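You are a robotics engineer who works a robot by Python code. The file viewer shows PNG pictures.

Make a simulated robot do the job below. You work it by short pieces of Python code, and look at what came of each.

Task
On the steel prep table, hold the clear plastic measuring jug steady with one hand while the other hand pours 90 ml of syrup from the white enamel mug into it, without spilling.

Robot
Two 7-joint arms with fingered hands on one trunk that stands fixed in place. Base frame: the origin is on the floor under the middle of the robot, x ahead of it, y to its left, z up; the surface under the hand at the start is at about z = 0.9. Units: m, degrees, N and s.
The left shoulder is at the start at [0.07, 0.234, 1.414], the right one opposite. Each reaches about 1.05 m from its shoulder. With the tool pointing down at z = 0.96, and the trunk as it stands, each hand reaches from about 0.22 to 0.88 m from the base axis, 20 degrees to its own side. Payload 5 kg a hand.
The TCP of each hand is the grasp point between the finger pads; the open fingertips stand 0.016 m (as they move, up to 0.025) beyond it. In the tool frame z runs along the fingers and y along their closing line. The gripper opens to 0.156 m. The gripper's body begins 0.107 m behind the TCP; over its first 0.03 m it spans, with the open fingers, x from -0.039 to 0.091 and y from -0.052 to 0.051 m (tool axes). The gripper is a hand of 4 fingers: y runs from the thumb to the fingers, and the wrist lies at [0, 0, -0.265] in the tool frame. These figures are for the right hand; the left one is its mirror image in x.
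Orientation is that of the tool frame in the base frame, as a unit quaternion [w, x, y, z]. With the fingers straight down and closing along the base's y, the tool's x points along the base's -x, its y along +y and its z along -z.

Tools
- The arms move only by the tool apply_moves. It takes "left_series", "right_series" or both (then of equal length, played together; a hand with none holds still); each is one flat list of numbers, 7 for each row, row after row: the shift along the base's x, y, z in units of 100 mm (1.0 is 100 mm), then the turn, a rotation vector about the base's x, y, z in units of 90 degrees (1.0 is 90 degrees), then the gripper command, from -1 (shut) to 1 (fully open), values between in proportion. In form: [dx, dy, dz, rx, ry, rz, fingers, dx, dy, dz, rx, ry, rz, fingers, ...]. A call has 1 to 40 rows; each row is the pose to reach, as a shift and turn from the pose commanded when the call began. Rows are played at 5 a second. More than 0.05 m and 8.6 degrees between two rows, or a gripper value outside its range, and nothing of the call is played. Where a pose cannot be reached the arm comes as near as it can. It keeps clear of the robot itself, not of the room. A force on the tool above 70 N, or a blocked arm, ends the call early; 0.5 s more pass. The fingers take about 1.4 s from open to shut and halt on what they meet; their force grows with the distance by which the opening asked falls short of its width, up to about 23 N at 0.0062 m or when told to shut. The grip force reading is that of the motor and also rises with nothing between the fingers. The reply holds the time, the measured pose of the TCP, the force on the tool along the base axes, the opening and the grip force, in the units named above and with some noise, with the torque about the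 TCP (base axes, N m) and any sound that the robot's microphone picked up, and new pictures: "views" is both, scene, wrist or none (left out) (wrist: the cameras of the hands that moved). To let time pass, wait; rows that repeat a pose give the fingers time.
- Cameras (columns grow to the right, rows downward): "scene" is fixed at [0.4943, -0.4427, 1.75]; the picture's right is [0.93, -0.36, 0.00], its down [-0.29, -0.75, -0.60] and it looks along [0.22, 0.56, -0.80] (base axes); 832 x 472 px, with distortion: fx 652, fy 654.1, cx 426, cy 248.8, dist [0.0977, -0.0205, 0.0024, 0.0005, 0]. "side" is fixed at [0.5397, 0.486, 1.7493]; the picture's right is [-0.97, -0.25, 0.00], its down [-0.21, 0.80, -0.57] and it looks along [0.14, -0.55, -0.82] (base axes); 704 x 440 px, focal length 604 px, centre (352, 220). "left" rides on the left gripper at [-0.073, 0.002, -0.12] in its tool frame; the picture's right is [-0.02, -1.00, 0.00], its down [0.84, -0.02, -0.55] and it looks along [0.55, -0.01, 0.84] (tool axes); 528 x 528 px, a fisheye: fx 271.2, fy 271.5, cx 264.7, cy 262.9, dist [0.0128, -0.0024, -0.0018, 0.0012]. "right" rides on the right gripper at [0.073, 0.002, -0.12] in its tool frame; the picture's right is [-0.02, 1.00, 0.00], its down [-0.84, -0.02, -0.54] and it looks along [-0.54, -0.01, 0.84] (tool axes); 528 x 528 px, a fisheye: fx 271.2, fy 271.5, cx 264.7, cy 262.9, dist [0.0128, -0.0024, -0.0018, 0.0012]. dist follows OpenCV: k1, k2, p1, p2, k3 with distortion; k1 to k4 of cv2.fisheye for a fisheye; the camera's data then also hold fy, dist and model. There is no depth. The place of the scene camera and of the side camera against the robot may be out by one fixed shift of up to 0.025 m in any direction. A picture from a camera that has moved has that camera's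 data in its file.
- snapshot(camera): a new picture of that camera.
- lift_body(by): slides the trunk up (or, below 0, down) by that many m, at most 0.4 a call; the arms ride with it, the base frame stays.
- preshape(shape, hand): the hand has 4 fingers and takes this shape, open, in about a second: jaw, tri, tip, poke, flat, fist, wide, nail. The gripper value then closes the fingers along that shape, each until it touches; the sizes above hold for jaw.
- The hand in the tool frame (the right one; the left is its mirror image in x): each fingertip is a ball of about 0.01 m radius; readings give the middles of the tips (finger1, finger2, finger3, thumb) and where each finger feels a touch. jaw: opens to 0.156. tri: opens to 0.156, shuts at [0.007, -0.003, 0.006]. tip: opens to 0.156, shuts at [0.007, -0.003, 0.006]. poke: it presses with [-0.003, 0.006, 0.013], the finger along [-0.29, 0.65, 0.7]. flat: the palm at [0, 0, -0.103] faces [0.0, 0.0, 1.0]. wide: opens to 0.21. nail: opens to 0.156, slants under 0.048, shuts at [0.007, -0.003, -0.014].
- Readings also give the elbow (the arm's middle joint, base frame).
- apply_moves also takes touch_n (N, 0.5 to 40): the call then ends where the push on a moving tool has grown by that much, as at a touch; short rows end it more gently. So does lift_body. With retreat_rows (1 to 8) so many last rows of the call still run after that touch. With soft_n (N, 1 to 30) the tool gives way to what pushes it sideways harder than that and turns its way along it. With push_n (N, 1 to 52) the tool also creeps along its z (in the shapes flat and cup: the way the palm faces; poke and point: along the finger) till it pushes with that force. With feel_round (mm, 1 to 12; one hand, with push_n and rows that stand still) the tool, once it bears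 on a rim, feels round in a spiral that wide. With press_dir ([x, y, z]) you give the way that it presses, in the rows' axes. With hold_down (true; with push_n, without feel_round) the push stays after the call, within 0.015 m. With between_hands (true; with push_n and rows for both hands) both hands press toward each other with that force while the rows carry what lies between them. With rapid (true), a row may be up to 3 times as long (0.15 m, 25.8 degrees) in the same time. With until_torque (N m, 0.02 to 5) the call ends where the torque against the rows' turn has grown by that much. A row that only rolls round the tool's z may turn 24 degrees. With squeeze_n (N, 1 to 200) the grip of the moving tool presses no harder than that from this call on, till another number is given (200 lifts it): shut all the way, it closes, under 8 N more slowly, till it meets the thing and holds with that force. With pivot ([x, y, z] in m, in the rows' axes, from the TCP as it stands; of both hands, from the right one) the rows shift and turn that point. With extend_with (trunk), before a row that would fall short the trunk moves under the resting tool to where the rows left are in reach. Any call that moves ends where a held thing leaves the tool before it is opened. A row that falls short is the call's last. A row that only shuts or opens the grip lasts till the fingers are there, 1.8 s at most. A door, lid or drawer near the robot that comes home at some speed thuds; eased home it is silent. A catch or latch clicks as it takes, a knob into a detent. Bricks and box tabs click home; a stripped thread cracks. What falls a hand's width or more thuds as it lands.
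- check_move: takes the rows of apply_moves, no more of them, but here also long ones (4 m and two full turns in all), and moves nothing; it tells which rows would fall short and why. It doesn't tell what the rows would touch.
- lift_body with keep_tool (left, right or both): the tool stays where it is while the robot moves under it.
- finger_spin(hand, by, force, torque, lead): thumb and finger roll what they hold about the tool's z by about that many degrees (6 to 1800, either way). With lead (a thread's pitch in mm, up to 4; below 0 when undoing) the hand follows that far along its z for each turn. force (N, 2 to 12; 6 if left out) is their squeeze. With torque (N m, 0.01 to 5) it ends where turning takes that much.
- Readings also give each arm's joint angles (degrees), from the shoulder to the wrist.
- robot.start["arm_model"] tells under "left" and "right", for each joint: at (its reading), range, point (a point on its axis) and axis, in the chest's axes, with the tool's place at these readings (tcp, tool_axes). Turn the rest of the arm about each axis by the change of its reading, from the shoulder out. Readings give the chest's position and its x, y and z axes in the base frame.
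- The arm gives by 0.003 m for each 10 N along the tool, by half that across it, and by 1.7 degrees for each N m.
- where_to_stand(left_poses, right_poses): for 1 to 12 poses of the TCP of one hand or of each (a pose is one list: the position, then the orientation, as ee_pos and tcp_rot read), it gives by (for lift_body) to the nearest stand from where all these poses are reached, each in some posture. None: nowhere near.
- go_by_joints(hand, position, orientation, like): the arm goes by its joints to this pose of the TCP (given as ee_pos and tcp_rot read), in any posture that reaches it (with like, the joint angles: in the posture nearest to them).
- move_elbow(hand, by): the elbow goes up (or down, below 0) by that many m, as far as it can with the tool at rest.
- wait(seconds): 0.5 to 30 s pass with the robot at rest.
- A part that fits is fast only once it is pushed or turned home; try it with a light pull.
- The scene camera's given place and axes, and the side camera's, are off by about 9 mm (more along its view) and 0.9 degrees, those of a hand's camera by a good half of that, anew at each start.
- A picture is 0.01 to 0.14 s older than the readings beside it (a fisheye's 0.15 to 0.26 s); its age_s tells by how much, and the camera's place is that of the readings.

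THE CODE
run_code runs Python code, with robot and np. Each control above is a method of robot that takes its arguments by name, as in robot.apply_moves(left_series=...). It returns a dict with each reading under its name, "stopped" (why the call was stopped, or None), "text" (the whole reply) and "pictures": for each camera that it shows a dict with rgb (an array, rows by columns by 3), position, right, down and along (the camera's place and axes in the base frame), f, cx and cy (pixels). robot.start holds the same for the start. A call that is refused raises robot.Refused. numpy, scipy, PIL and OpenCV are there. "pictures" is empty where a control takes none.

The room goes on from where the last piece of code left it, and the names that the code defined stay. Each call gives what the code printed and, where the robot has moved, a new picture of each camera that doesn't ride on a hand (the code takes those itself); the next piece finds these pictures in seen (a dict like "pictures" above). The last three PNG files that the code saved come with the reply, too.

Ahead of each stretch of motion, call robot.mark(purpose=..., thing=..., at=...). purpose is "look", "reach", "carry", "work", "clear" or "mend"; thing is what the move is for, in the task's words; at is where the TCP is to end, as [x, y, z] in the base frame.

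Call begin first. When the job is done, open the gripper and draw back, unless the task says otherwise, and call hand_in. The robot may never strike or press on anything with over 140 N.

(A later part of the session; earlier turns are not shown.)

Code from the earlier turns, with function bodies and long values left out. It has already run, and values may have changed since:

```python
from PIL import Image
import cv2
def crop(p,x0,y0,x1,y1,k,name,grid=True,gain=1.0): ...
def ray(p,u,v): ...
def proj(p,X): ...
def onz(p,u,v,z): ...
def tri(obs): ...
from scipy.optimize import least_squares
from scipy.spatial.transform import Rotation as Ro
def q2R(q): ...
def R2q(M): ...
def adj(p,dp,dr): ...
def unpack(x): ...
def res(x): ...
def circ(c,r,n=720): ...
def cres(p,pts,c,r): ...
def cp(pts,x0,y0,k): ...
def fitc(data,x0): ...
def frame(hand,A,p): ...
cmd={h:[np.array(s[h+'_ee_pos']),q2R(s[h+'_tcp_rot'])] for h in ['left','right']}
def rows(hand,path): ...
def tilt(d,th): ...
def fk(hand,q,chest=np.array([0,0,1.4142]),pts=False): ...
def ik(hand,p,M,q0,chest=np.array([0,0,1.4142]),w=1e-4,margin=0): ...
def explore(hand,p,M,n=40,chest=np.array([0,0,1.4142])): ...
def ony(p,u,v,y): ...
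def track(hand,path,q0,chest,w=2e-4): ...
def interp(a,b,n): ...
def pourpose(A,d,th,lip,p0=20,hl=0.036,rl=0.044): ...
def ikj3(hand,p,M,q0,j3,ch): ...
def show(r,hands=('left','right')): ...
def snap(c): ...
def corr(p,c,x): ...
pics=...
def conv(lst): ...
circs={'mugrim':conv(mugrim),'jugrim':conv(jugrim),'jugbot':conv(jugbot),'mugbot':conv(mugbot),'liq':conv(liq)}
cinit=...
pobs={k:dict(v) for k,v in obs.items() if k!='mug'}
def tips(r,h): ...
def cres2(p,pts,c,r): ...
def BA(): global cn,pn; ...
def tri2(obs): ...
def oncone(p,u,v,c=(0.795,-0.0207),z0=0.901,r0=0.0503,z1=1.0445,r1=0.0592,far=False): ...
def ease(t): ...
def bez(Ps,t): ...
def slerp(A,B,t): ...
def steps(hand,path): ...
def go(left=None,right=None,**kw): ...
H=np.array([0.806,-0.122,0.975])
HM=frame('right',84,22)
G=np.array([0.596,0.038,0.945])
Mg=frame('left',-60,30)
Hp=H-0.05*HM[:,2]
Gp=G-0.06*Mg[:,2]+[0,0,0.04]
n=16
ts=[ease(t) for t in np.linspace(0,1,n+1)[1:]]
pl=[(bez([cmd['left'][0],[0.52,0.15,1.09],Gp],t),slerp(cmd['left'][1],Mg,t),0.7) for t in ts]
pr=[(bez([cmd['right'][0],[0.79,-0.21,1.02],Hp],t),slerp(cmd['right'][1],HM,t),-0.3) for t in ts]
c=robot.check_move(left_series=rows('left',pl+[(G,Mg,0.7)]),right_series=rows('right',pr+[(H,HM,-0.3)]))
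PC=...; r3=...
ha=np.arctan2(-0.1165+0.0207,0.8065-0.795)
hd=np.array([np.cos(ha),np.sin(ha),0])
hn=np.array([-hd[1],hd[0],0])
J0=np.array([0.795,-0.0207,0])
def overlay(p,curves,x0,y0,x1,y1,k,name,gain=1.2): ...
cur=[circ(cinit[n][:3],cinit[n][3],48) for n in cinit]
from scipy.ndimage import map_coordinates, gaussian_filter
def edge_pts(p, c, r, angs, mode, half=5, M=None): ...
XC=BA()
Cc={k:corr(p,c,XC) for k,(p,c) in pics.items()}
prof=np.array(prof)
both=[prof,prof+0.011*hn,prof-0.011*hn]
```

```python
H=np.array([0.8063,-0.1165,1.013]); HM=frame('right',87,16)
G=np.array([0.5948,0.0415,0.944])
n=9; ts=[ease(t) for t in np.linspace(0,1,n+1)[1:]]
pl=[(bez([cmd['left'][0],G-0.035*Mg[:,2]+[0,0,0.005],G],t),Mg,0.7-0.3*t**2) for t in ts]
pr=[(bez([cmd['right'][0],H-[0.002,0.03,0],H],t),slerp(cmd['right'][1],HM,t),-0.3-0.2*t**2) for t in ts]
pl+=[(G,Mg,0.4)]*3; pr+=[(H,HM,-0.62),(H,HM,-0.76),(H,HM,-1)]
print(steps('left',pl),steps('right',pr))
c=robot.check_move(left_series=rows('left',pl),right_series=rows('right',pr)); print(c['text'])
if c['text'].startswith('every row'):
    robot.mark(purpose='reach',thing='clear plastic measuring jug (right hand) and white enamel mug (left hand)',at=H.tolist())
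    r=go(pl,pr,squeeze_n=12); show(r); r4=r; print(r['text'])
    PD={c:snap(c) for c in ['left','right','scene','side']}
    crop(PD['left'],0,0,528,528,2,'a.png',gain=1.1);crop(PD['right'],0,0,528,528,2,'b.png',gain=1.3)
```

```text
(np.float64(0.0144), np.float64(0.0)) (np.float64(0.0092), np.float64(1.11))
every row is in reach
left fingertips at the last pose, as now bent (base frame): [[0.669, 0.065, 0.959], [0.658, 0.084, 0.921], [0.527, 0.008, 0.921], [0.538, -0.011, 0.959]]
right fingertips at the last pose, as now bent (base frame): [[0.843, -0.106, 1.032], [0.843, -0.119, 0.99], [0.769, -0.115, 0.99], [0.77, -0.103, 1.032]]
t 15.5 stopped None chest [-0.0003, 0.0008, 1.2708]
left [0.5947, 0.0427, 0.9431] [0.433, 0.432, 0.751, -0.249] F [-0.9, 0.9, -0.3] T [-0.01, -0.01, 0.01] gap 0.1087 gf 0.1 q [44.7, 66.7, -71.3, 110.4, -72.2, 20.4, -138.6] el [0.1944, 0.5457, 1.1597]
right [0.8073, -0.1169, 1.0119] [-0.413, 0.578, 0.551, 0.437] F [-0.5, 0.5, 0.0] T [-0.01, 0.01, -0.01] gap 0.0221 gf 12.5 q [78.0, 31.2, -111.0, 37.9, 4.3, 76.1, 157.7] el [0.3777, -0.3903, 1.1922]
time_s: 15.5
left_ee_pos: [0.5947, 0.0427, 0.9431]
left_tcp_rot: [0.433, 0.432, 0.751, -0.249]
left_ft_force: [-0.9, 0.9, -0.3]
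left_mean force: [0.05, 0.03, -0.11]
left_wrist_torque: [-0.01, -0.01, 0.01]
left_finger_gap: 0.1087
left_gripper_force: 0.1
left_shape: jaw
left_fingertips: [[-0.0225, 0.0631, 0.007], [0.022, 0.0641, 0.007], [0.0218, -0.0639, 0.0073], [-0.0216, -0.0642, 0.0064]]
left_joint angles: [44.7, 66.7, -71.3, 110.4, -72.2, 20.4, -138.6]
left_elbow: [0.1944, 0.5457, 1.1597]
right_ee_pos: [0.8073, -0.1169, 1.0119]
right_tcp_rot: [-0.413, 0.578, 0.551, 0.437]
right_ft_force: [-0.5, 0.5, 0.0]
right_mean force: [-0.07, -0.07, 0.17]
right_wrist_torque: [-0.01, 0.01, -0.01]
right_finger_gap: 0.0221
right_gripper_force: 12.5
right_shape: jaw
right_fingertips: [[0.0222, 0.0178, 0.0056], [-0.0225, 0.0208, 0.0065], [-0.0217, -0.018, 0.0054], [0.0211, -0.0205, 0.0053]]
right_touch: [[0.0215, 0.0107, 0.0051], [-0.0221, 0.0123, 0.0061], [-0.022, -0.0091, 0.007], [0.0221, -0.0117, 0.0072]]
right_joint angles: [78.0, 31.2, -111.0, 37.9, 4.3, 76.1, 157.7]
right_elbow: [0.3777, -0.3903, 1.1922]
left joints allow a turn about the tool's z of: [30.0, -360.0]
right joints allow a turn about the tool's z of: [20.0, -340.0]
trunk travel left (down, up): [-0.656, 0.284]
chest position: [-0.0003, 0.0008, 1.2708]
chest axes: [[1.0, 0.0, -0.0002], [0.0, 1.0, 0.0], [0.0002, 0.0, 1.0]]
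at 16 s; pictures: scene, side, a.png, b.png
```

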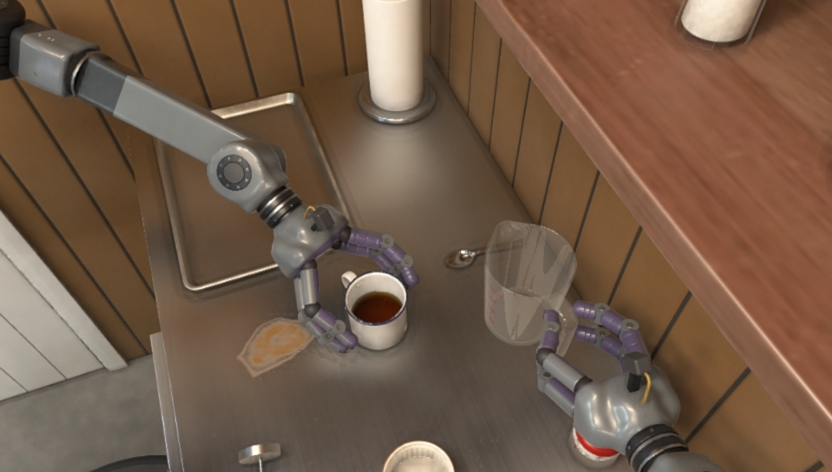

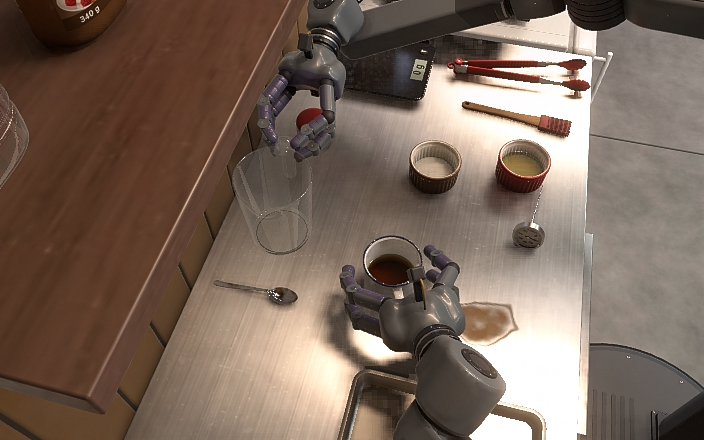

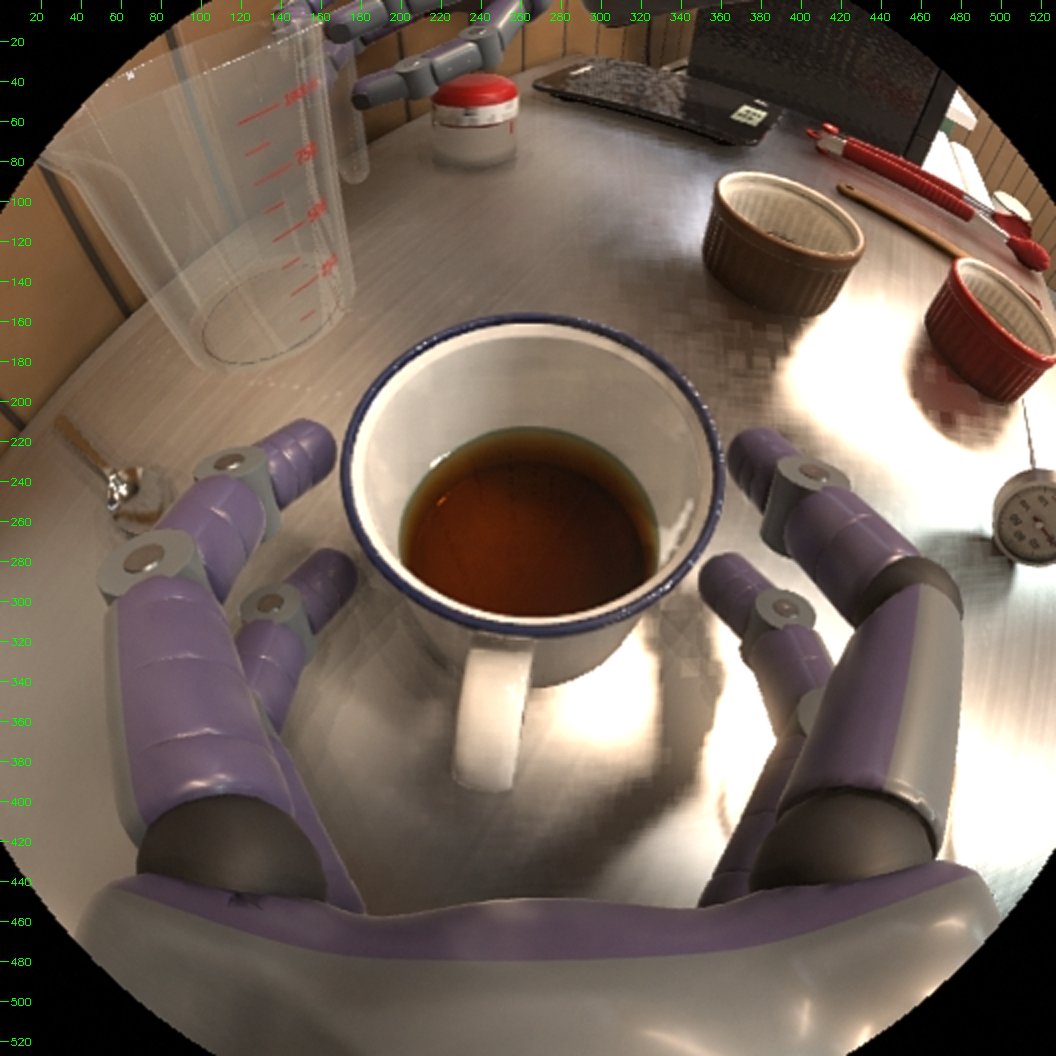

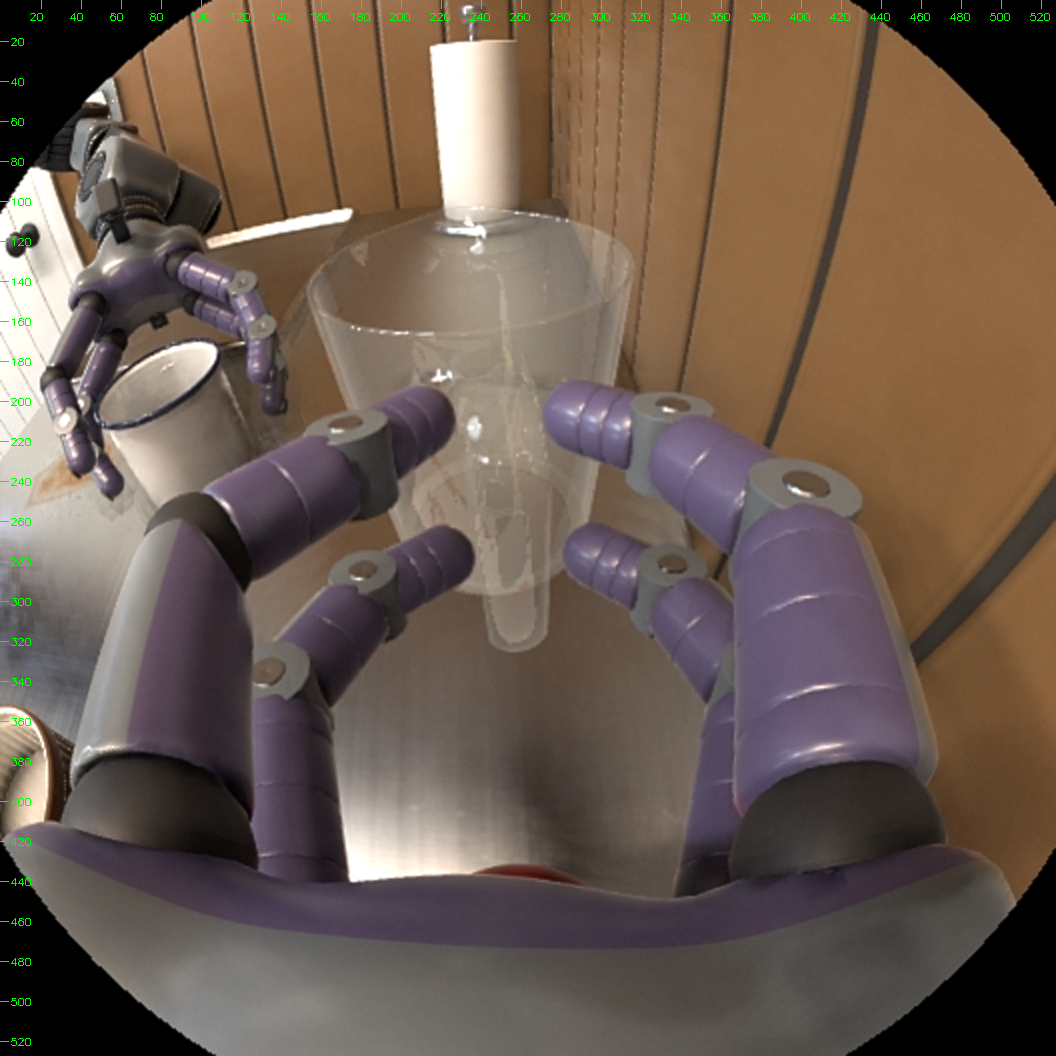

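```python
pics.update({'LD':(PD['left'],'L')})
Cc={k:corr(p,c,XC) for k,(p,c) in pics.items()}
circs['mugrim']['LD']=edge_pts(Cc['LD'],cinit['mugrim'][:3],cinit['mugrim'][3],range(0,360,15),'dark',5)
circs['liq']['LD']=edge_pts(Cc['LD'],cinit['liq'][:3],cinit['liq'][3],range(-165,46,12),'step',4)
circs['liq']['LB']=edge_pts(Cc['LB'],cinit['liq'][:3],cinit['liq'][3],range(-140,20,20),'step',3)
circs['mugrim']['LB']=edge_pts(Cc['LB'],cinit['mugrim'][:3],cinit['mugrim'][3],range(0,360,30),'dark',3)
XC=BA()
Cc={k:corr(p,c,XC) for k,(p,c) in pics.items()}
cur=[circ(cinit[n][:3],cinit[n][3],48) for n in cinit]
overlay(Cc['LD'],cur,160,145,375,360,5,'a.png',1.3)
overlay(Cc['LD'],cur,70,30,200,200,6,'b.png',1.3)
overlay(corr(PD['right'],'R',XC),cur,140,90,330,330,4,'c.png',1.4)
```

```text
sp1 R [1.  1.3]
sp2 S [ 1.4 -1.2]
sp2 D [1.5 0.5]
cap RB [0.1 2.9]
ram L [-1.4  0.7]
oil L [-1.7  0.7]
hbot RB [0.1 1.6]
hbot RC [-1.5 -0.3]
mugrim LD [ 1.2  1.6 -0.3  0.1  0.2  0.2  0.1 -0.3  1.  -0.8 -1.5  1.8  0.8  0.4 -0.3 -0.8 -0.5 -0.7 -0.3 -0.6  0.1  0.2  0.5  1. ]
jugrim S [ 1.5  1.  -0.4  0.2  0.4  0.6 -0.6 -0.4  0.1 -0.1]
jugrim R [ 0.3 -0.5 -1.2 -0.5  1.3  1.5  1.1]
jugbot RB [-1.7 -1.2 -0.   0.5  0.9]
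mugbot LC [ 0.7  1.3  0.4 -0.3 -1.4 -1.3]
liq S [2.1 0.4 0.4 0.2 0.8]
liq D [0.9 1.2 0.8 0.9 1.4]
known D [ 0.5 -0.3]
known D [-0.3 -0.1]
known D [0.9 0.2]
known D [ 0.7 -0.2]
known D [ 0.8 -0.2]
known D [ 0.2 -0.8]
known S [ 0.3 -0.6]
known S [ 0.8 -0.8]
[-0.0067  0.0068 -0.0032 -0.0075  0.0041 -0.0002 -0.0017  0.0081  0.0002 -0.0069  0.0002 -0.0017 -0.0023 -0.0007  0.0033  0.0046  0.001  -0.0053 -0.0102
  0.0033  0.0029 -0.002  -0.0056 -0.0098  0.0032  0.0084  0.0045]
sp1 [0.7306 0.0985 0.9104]
sp2 [0.8685 0.1002 0.8979]
cap [ 0.7991 -0.2299  0.9545]
ram [ 0.5701 -0.201   0.9391]
oil [ 0.418  -0.24    0.9436]
hbot [ 0.8058 -0.1154  0.9327]
mugrim [0.5974 0.0379 0.9789 0.0431]
jugrim [ 0.7966 -0.0209  1.0446  0.059 ]
jugbot [ 0.7966 -0.0213  0.9009  0.0503]
mugbot [0.5981 0.0384 0.9032 0.0409]
liq [0.5967 0.0375 0.9355 0.0387]
at 16 s; pictures: a.png, b.png, c.png
```

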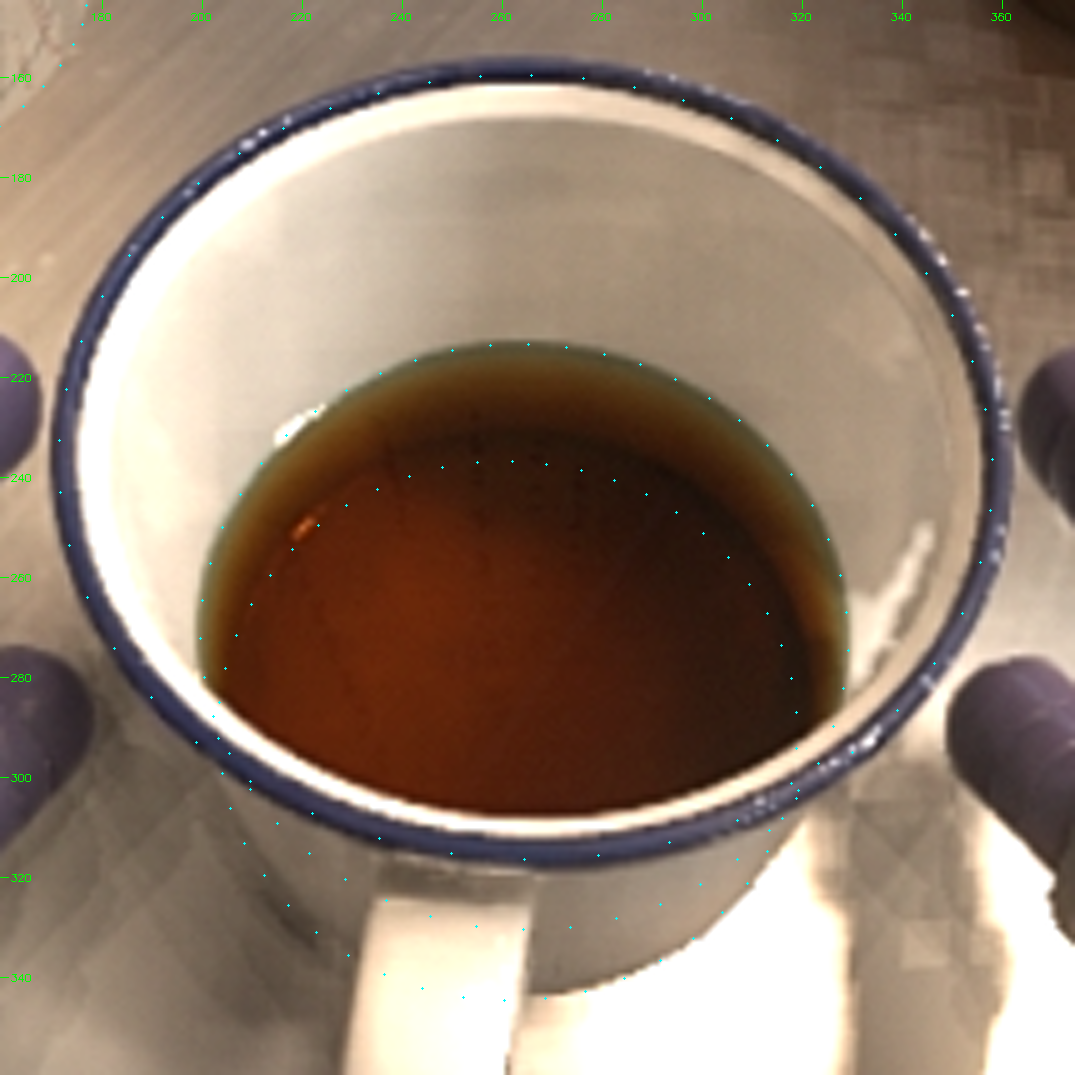

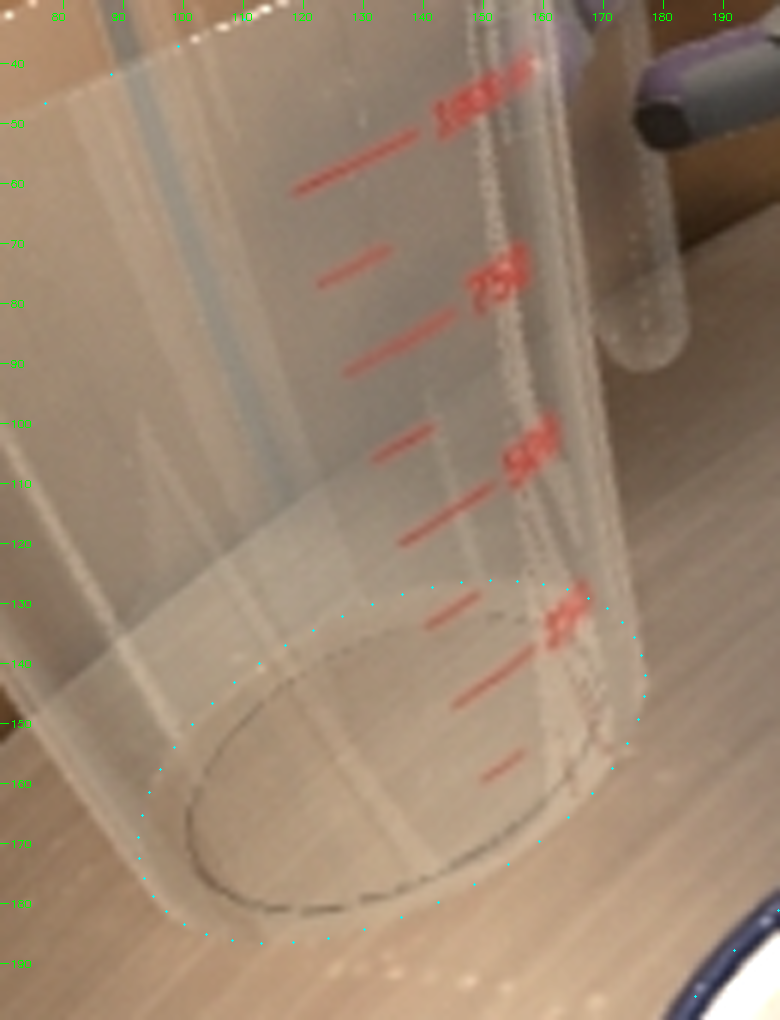

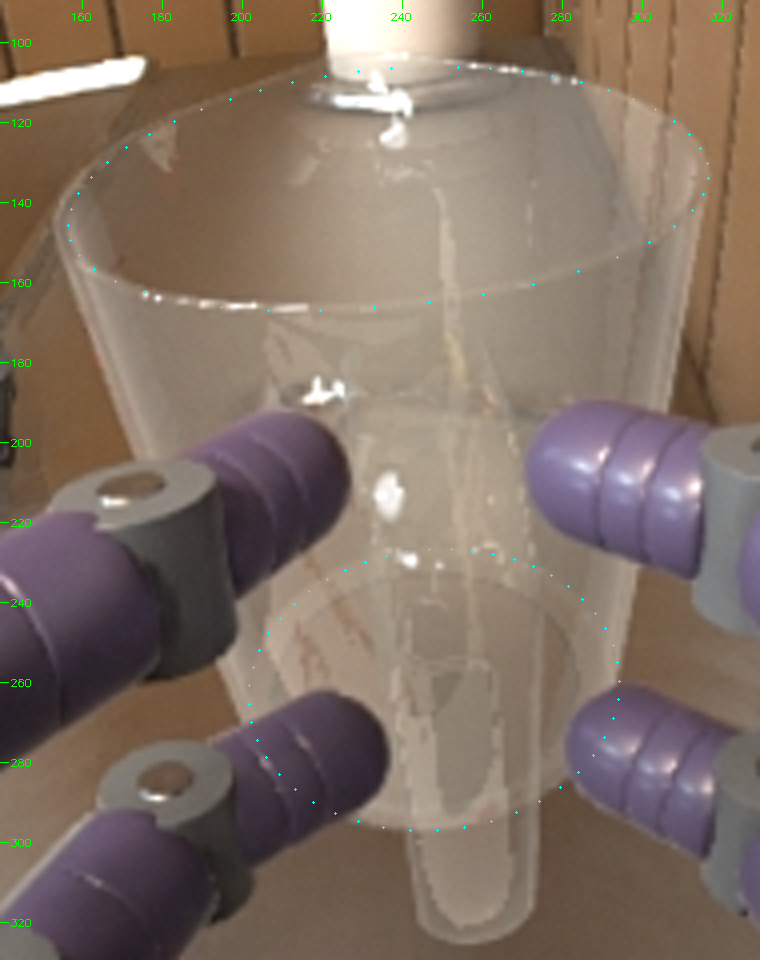

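```python
JC=(0.7966,-0.0211)
tk=[(503,767),(493,679),(452,611),(446,514),(405,444),(399,344),(355,267),(355,163)]
zs=[]
for uv in cp(tk,70,30,6):
    X_,a=oncone(Cc['LD'],*uv,c=JC,z0=0.901,r0=0.0500,z1=1.0446,r1=0.0595); zs.append(X_[2]); print(X_,a)
zs=np.array(zs); V=125*np.arange(1,9)
def jugV(z,zb,r0,k): 
    h=z-zb; return np.pi*(r0**2*h+r0*k*h**2+k*k*h**3/3)*1e6
o=least_squares(lambda x:jugV(zs,*x)-V,[0.902,0.048,0.065]); print(o.x,np.round(o.fun,1)); JV=o.x
from scipy.optimize import brentq
for v in (80,90,100,125): print(v,brentq(lambda z:jugV(z,*JV)-v,0.9,1))
# flare start in the mug
fl=cp([(530,118),(400,130),(300,168),(700,155),(830,232),(920,340),(948,430)],160,145,5)
o=least_squares(lambda x:cres2(Cc['LD'],fl,[cinit['mugrim'][0],cinit['mugrim'][1],x[0]],x[1]),[0.974,0.04],x_scale=0.001); print('flare',o.x,np.round(o.fun,1))
ri=cp([(530,85),(400,97),(260,155),(130,290),(78,450),(110,590),(250,750),(420,820),(560,836),(760,785),(930,640),(982,460),(920,290),(760,140)],160,145,5)
o=least_squares(lambda x:cres2(Cc['LD'],ri,[cinit['mugrim'][0],cinit['mugrim'][1],x[0]],x[1]),[0.978,0.042],x_scale=0.001); print('rim inner',o.x,np.round(o.fun,1))
```

```text
[ 0.7461 -0.0126  0.9195] 170
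[ 0.7446 -0.0153  0.9359] 174
[ 0.7441 -0.012   0.9514] 170
[ 0.7426 -0.0151  0.9667] 174
[ 0.7421 -0.012   0.9804] 170
[ 0.7408 -0.0147  0.9947] 173
[ 0.7404 -0.0114  1.008 ] 170
[ 0.7391 -0.0145  1.0212] 173
[0.90260158 0.04781936 0.0667982 ] [-0.7  0.5 -0.   2.9 -3.2  0.4 -0.9  0.9]
80 0.9135687923018184
90 0.9149166116236761
100 0.9162594599470888
125 0.9195951301410317
flare [0.97431122 0.04087669] [-0.  -0.4 -0.2  0.5  0.3 -0.4  0.2]
rim inner [0.97910223 0.04125628] [ 0.2 -0.1  0.2  1.3  0.2  0.6  0.5  0.7 -0.2 -0.3 -1.2 -1.6  0.3 -0.5]
at 16 s; pictures: none, as the robot has not moved
```

```python
robot.mark(purpose='reach',thing='white enamel mug',at=G.tolist())
r=go([(G,Mg,0.15),(G,Mg,0.02),(G,Mg,-1)],None,squeeze_n=200); show(r); r5=r
print(r['left_fingertips'],r.get('left_touch'),r.get('left_mean force'),r.get('right_touch'))
PE={c:snap(c) for c in ['left','right','scene','side']}
cur=[circ(cinit[n][:3],cinit[n][3],48) for n in cinit]
overlay(corr(PE['left'],'L',XC),cur,130,130,400,400,4,'a.png',1.3)
```

```text
t 17.5 stopped None chest [-0.0003, 0.0006, 1.2708]
left [0.5946, 0.0426, 0.943] [0.432, 0.432, 0.752, -0.249] F [0.3, 0.0, 0.6] T [0.11, 0.05, 0.04] gap 0.0716 gf 23.3 q [44.8, 66.7, -71.4, 110.4, -72.4, 20.5, -138.2] el [0.1944, 0.5457, 1.1597]
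right [0.8072, -0.117, 1.0118] [-0.413, 0.579, 0.551, 0.437] F [-0.4, 0.4, 0.0] T [-0.04, 0.02, 0.01] gap 0.0211 gf 11.8 q [78.0, 31.2, -111.0, 37.8, 4.3, 76.2, 157.7] el [0.3777, -0.3903, 1.1922]
[[-0.0214, 0.0438, 0.0056], [0.0218, 0.0443, 0.0064], [0.0226, -0.0449, 0.0053], [-0.0219, -0.0458, 0.0057]] [[-0.0228, 0.039, 0.0042], [0.0214, 0.0386, 0.0069], [0.0215, -0.0395, 0.0072], [-0.0218, -0.0392, 0.0003]] [0.05, -0.03, -0.07] [[0.0217, 0.0109, 0.004], [-0.0217, 0.0122, 0.0055], [-0.0222, -0.009, 0.006], [0.0216, -0.0116, 0.0074]]
at 18 s; pictures: scene, side, a.png
```

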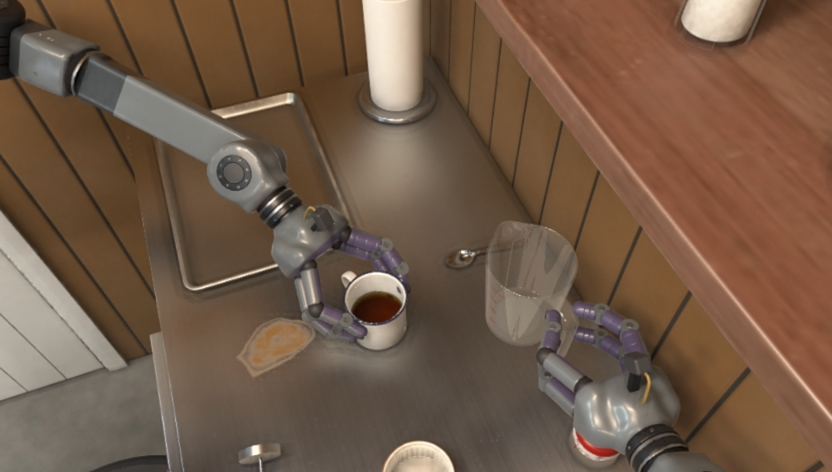

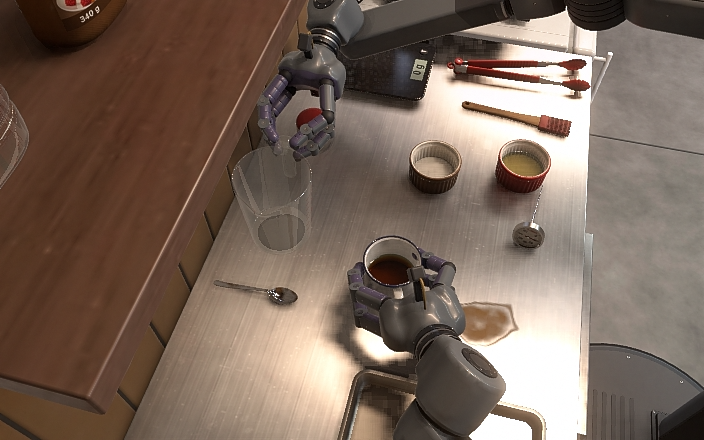

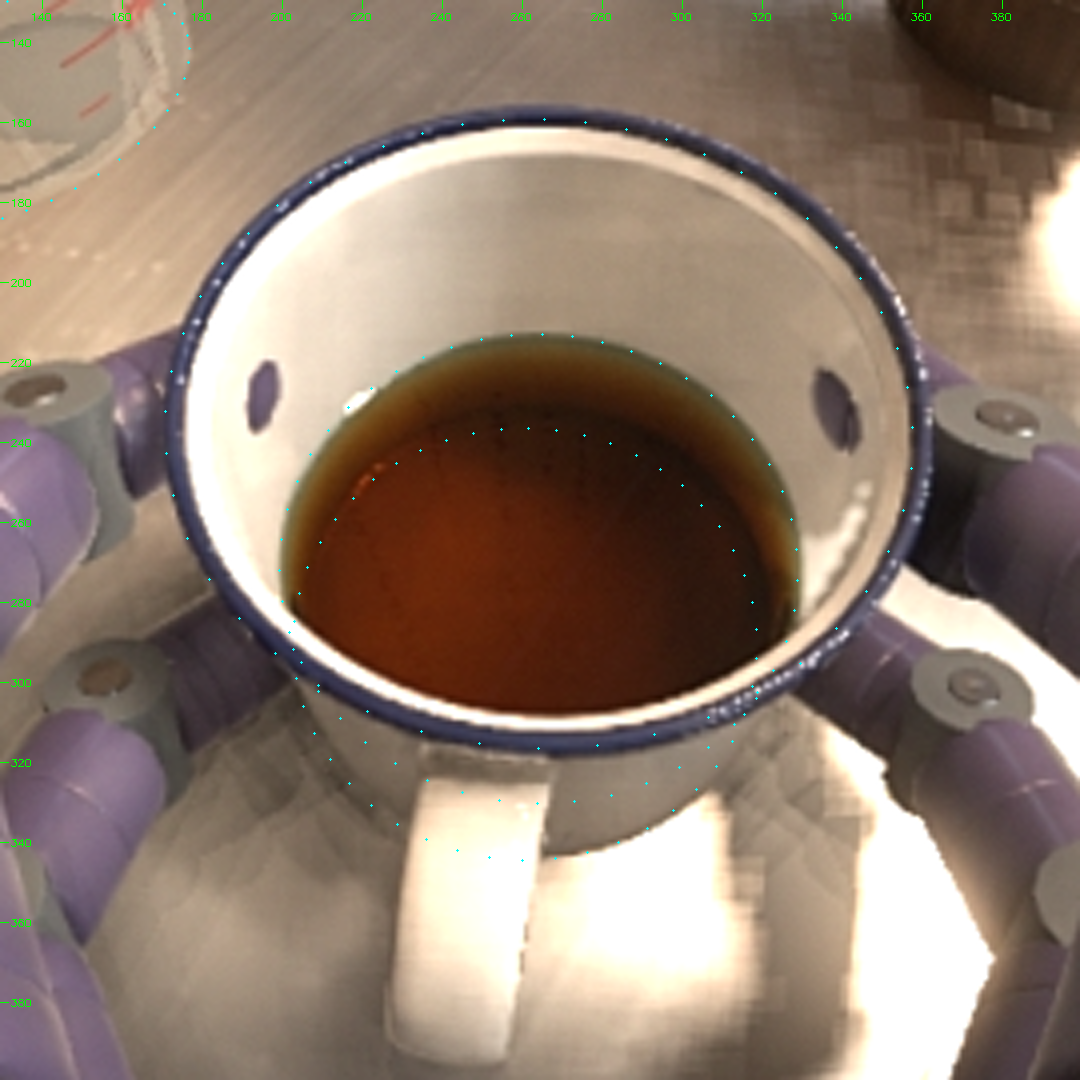

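```python
def ov(p,curves,box,k,gain=1.3):
    x0,y0,x1,y1=box; im=crop(p,x0,y0,x1,y1,k,None,gain=gain)
    for Xs in curves:
        for u,v in proj(p,Xs): cv2.circle(im,(int(round((u-x0+0.5)*k-0.5)),int(round((v-y0+0.5)*k-0.5))),1,(0,255,255),-1)
    return im
jc=[circ(cinit[n][:3],cinit[n][3],36) for n in ['jugrim','jugbot']]
Image.fromarray(np.hstack([ov(corr(Pk['side'],'D',XC),jc,(222,130,327,265),5) for Pk in (PC,PD,PE)])).save('a.png')
Image.fromarray(np.hstack([ov(corr(Pk['left'],'L',XC),jc,(20,10,195,200),4) for Pk in (PD,PE)])).save('b.png')
Image.fromarray(np.hstack([ov(corr(Pk['right'],'R',XC),jc,(145,95,325,330),4) for Pk in (PD,PE)])).save('c.png')
```

```text
at 18 s; pictures: a.png, b.png, c.png
```

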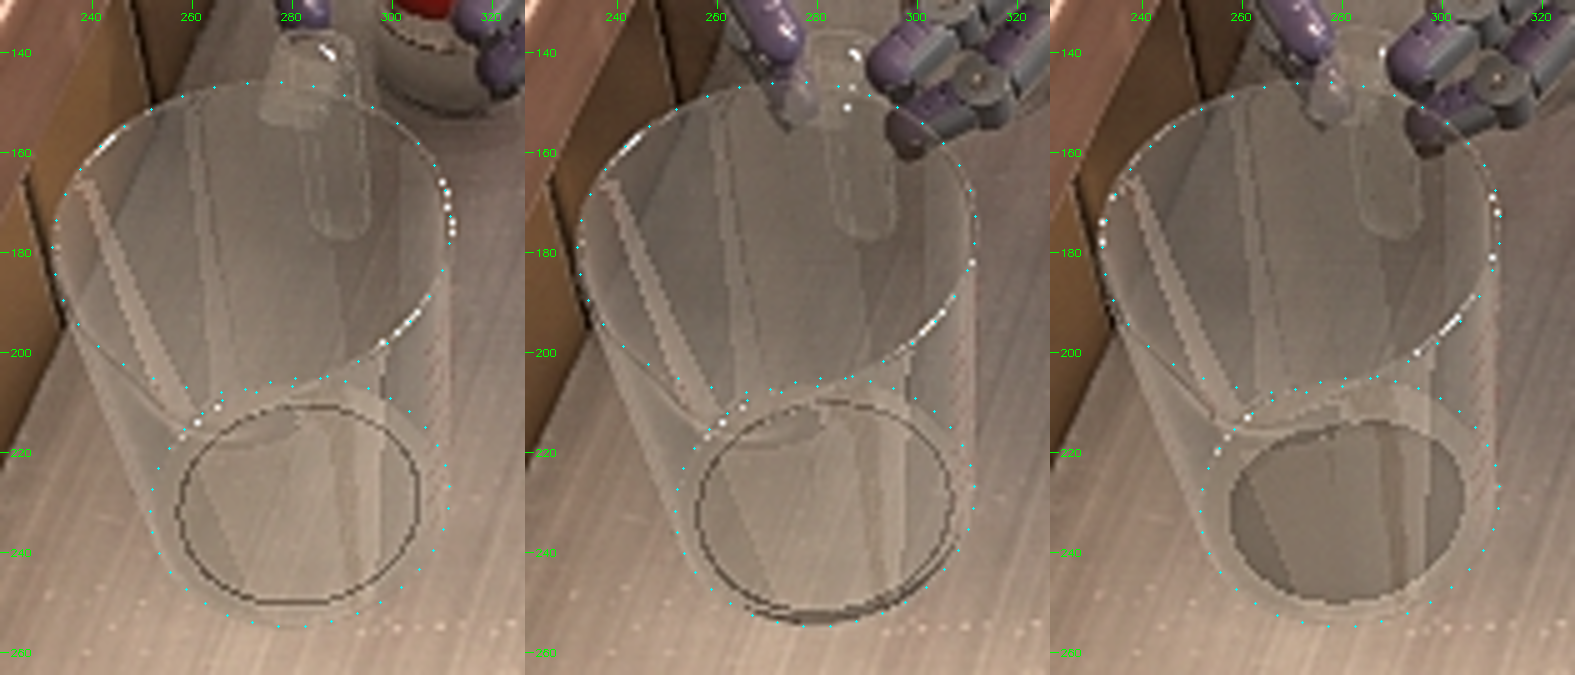

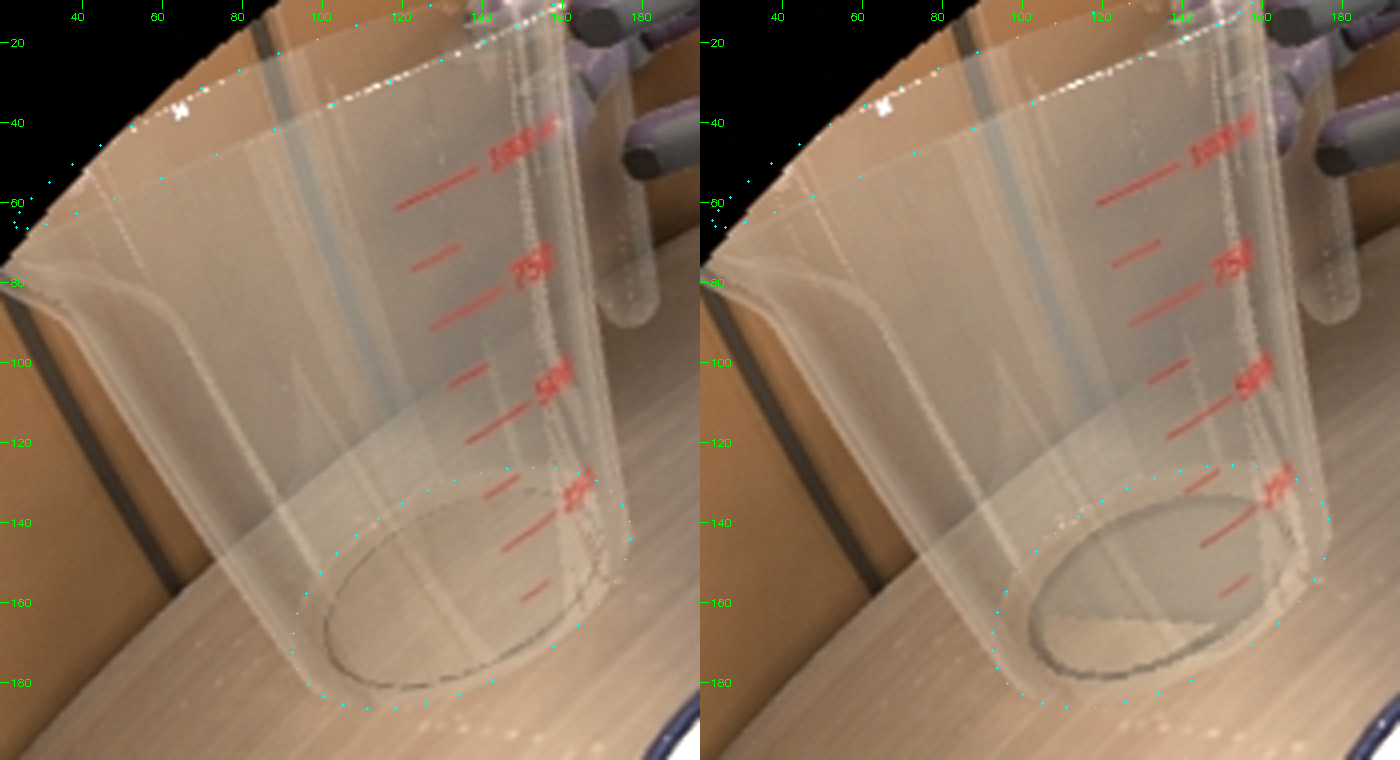

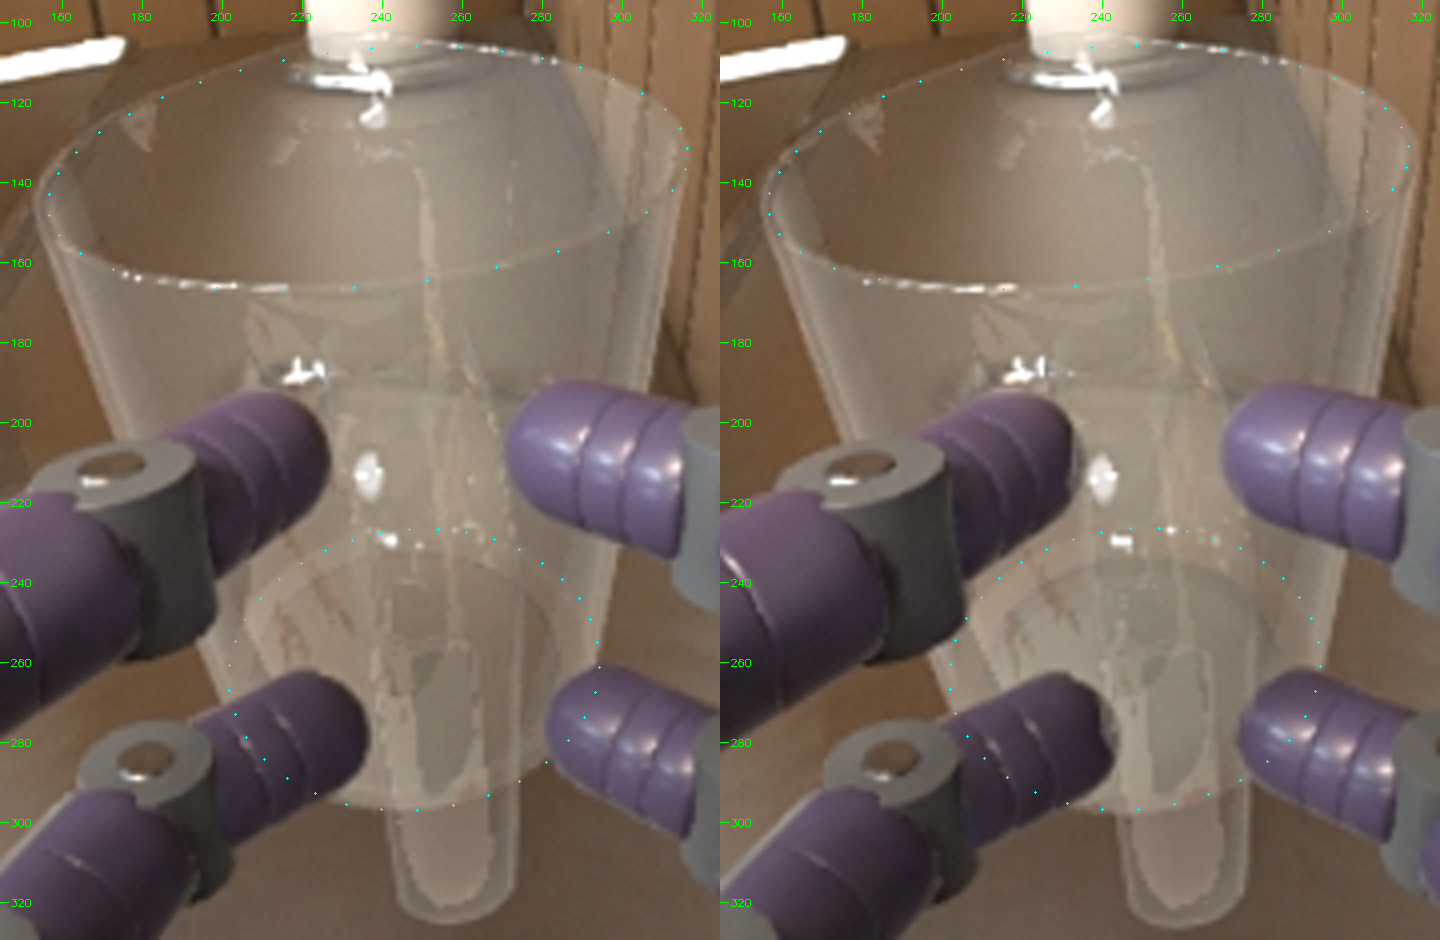

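```python
print(r5.get('right_mean force'))
TCP0=np.array([0.5946,0.0426,0.9431]); MB=np.array([0.5972,0.0378,0.9005])   # mug base centre at the grasp
ZB=0.003
prof_z=np.array([ZB,0.035,0.0738,0.0795]); prof_r=np.array([0.0378,0.0387,0.0400,0.0418])
def mugV(nrm,off,pz=None,pr=None):
    # volume (ml) of mug points with nrm.x<=off, nrm = up in mug frame
    pz=prof_z if pz is None else pz; pr=prof_r if pr is None else pr
    z=np.linspace(pz[0],pz[-1],1500); r=np.interp(z,pz,pr); sn=max(np.hypot(nrm[0],nrm[1]),1e-6)
    c=np.clip((off-nrm[2]*z)/sn/r,-1,1); A=r*r*(np.pi-np.arccos(c)+c*np.sqrt(1-c*c))
    return float(np.sum((A[1:]+A[:-1])/2*np.diff(z))*1e6)
V0=mugV(np.array([0,0,1.]),0.035); print('V0',V0)
def Vrem(th,head=0):
    t=np.radians(th); nrm=np.array([-np.sin(t),0,np.cos(t)]); return mugV(nrm,nrm@[prof_r[-1],0,prof_z[-1]]+head)
for th in range(44,78,2): print(th,round(V0-Vrem(th),1),round(V0-Vrem(th,0.001),1),round(V0-Vrem(th,0.002),1))
DP=-88.; AP=-53.   # pour direction, hand azimuth at the pour
def Rz(a): return Ro.from_rotvec([0,0,np.radians(a)]).as_matrix()
def pp(th,lip,yaw=AP+60):
    Rm=tilt(DP,th)@Rz(yaw)           # mug rotation from its grasp pose
    dl=Rz(-yaw)@np.array([np.cos(np.radians(DP)),np.sin(np.radians(DP)),0])
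    lip0=MB+0.043*dl+[0,0,0.0795]
    return np.array(lip)+Rm@(TCP0-lip0),Rm@Mg
# clearance model
a=np.linspace(0,2*np.pi,120); sp=np.radians(96.8)
rr=0.060+0.015*np.exp(-((np.angle(np.exp(1j*(a-sp))))/0.35)**2)
jugpts=np.vstack([np.c_[JC[0]+(rr-k*0.0007)*np.cos(a),JC[1]+(rr-k*0.0007)*np.sin(a),np.full(120,1.046-0.01*k)] for k in range(12)])
mp=np.vstack([circ(MB+[0,0,z],0.0445 if z>0.075 else 0.0415,48) for z in np.linspace(0,0.08,17)]+[circ(MB,r_,24) for r_ in (0.01,0.02,0.03)])
mp_t=(mp-TCP0)@Mg
fp=[]
for sx in (-0.022,0.022):
    for sy in (-1,1):
        K=np.array([[sx,sy*0.045,0.006],[sx,sy*0.064,-0.014],[sx,sy*0.07,-0.05],[sx,sy*0.04,-0.11]])
        for A_,B_ in zip(K[:-1],K[1:]): fp+=list(np.linspace(A_,B_,6))
fp=np.array(fp); bp=np.array([[x,y,z] for x in (-0.04,0,0.04,0.053) for y in (-0.05,0,0.05) for z in (-0.105,-0.135,-0.165)])
from scipy.spatial import cKDTree
tj=cKDTree(jugpts)
def clear(p,M): return round(tj.query(p+mp_t@M.T)[0].min(),4),round(tj.query(p+fp@M.T)[0].min()-0.014,4),round(tj.query(p+bp@M.T)[0].min(),3)
dv=np.array([np.cos(np.radians(DP)),np.sin(np.radians(DP)),0]); JT=np.array([JC[0]+0.0005,JC[1],1.046])
for th,hh in [(20,0.09),(35,0.078),(42,0.072),(48,0.066),(55,0.06),(62,0.052),(68,0.046),(74,0.042)]:
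    p,M=pp(th,JT-0.008*dv+[0,0,hh]); print(th,hh,np.round(p,3),clear(p,M),'wrist',np.round(p-0.265*M[:,2],3),'cam',np.round(p+M@[-0.073,0,-0.12],3))
```

```text
[-0.15, 0.15, 0.08]
V0 147.20208423506057
44 -22.2 -28.9 -35.5
46 -9.1 -15.8 -22.6
48 3.8 -2.8 -9.5
50 16.3 9.9 3.4
52 28.3 22.1 15.7
54 39.8 33.7 27.6
56 50.6 44.8 38.8
58 60.9 55.3 49.6
60 70.6 65.3 59.7
62 79.8 74.7 69.4
64 88.4 83.5 78.5
66 96.5 91.9 87.0
68 104.1 99.7 95.1
70 111.1 107.0 102.7
72 117.7 113.9 109.8
74 123.8 120.2 116.4
76 129.3 126.1 122.5
20 0.09 [0.792 0.044 1.118] (np.float64(0.0204), np.float64(0.0303), np.float64(0.147)) wrist [0.656 0.171 1.306] cam [0.753 0.052 1.252]
35 0.078 [0.792 0.047 1.121] (np.float64(0.0165), np.float64(0.0331), np.float64(0.156)) wrist [0.657 0.12  1.337] cam [0.754 0.02  1.254]
42 0.072 [0.792 0.047 1.122] (np.float64(0.0155), np.float64(0.0348), np.float64(0.157)) wrist [0.658 0.093 1.347] cam [0.755 0.004 1.251]
48 0.066 [0.792 0.046 1.123] (np.float64(0.0146), np.float64(0.0357), np.float64(0.155)) wrist [0.659 0.069 1.351] cam [ 0.755 -0.01   1.246]
55 0.06 [0.792 0.044 1.124] (np.float64(0.0157), np.float64(0.0377), np.float64(0.153)) wrist [0.66  0.039 1.354] cam [ 0.756 -0.026  1.24 ]
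62 0.052 [0.792 0.042 1.123] (np.float64(0.0166), np.float64(0.0378), np.float64(0.146)) wrist [0.661 0.008 1.351] cam [ 0.756 -0.043  1.229]
68 0.046 [0.792 0.039 1.122] (np.float64(0.0193), np.float64(0.0353), np.float64(0.138)) wrist [ 0.662 -0.018  1.346] cam [ 0.757 -0.056  1.22 ]
74 0.042 [0.792 0.035 1.124] (np.float64(0.0236), np.float64(0.0338), np.float64(0.132)) wrist [ 0.663 -0.045  1.341] cam [ 0.757 -0.069  1.211]
at 18 s; pictures: none, as the robot has not moved
```

```python
crop(PE['side'],0,300,200,440,5,'a.png',gain=1.4)
crop(PE['scene'],640,230,832,472,4,'b.png',gain=1.2)
crop(PD['right'],0,0,528,200,2,'c.png',gain=1.4)
for z in [1.44,1.46,1.48,1.5,1.52]:
    print(z,'top edge S',np.round(onz(Cc['S'],492,0,z),3),np.round(onz(Cc['S'],832,425,z),3),'D',np.round(onz(Cc['D'],286,0,z),3),np.round(onz(Cc['D'],88,398,z),3),'low edge D',np.round(onz(Cc['D'],102,412,z),3))
ch=np.array(r5['chest position']); q=np.array(r5['left_joint angles'])
for AP_ in (-53,-43):
    keys=[(G,Mg),(G+[0.03,0,0.15],Mg)]+[pp(th,JT-0.008*dv+[0,0,hh],AP_+60) for th,hh in [(20,0.09),(42,0.072),(55,0.06),(68,0.046)]]
    Q=track('left',sum([interp(keys[i],keys[i+1],5) for i in range(5)],[]),q,ch)
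    for qq in Q[9::5]:
        _,_,Pp,Ax=fk('left',qq[:7],ch,True); print(AP_,np.round(qq[:7]),'wr',np.round(Pp[5],3),'ax6',np.round(Ax[5],2),'el',np.round(Pp[3],2))
```

```text
1.44 top edge S [ 0.704 -0.018  1.44 ] [ 0.705 -0.392  1.44 ] D [0.7   0.091 1.44 ] [0.697 0.432 1.44 ] low edge D [0.686 0.437 1.44 ]
1.46 top edge S [ 0.689 -0.045  1.46 ] [ 0.69  -0.395  1.46 ] D [0.69  0.117 1.46 ] [0.686 0.436 1.46 ] low edge D [0.677 0.44  1.46 ]
1.48 top edge S [ 0.674 -0.073  1.48 ] [ 0.675 -0.398  1.48 ] D [0.679 0.143 1.48 ] [0.676 0.44  1.48 ] low edge D [0.667 0.444 1.48 ]
1.5 top edge S [ 0.66 -0.1   1.5 ] [ 0.66  -0.401  1.5  ] D [0.669 0.17  1.5  ] [0.666 0.444 1.5  ] low edge D [0.658 0.448 1.5  ]
1.52 top edge S [ 0.645 -0.128  1.52 ] [ 0.645 -0.404  1.52 ] D [0.658 0.196 1.52 ] [0.656 0.448 1.52 ] low edge D [0.648 0.452 1.52 ]
-53 [  81.   43.  -73.   82.  -94.   55. -113.] wr [0.656 0.17  1.306] ax6 [ 0.61  0.78 -0.08] el [0.35 0.45 1.23]
-53 [  91.   34.  -80.   78. -105.   71. -111.] wr [0.658 0.093 1.346] ax6 [0.64 0.74 0.23] el [0.38 0.41 1.28]
-53 [  96.   27.  -85.   74. -110.   80. -112.] wr [0.66  0.039 1.353] ax6 [0.63 0.68 0.38] el [0.39 0.37 1.31]
-53 [  99.   19.  -89.   69. -114.   87. -114.] wr [ 0.662 -0.018  1.346] ax6 [0.61 0.6  0.51] el [0.41 0.32 1.33]
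-43 [  81.   44.  -73.   89. -107.   54.  -95.] wr [0.625 0.145 1.297] ax6 [0.65 0.74 0.18] el [0.34 0.46 1.24]
-43 [  90.   35.  -80.   85. -116.   71.  -97.] wr [0.628 0.072 1.329] ax6 [0.63 0.65 0.42] el [0.38 0.41 1.28]
-43 [  95.   29.  -84.   81. -120.   80. -100.] wr [0.63  0.023 1.332] ax6 [0.62 0.58 0.54] el [0.39 0.37 1.3 ]
-43 [  98.   21.  -88.   76. -124.   87. -103.] wr [ 0.631 -0.029  1.322] ax6 [0.59 0.49 0.64] el [0.41 0.33 1.32]
at 18 s; pictures: a.png, b.png, c.png
```

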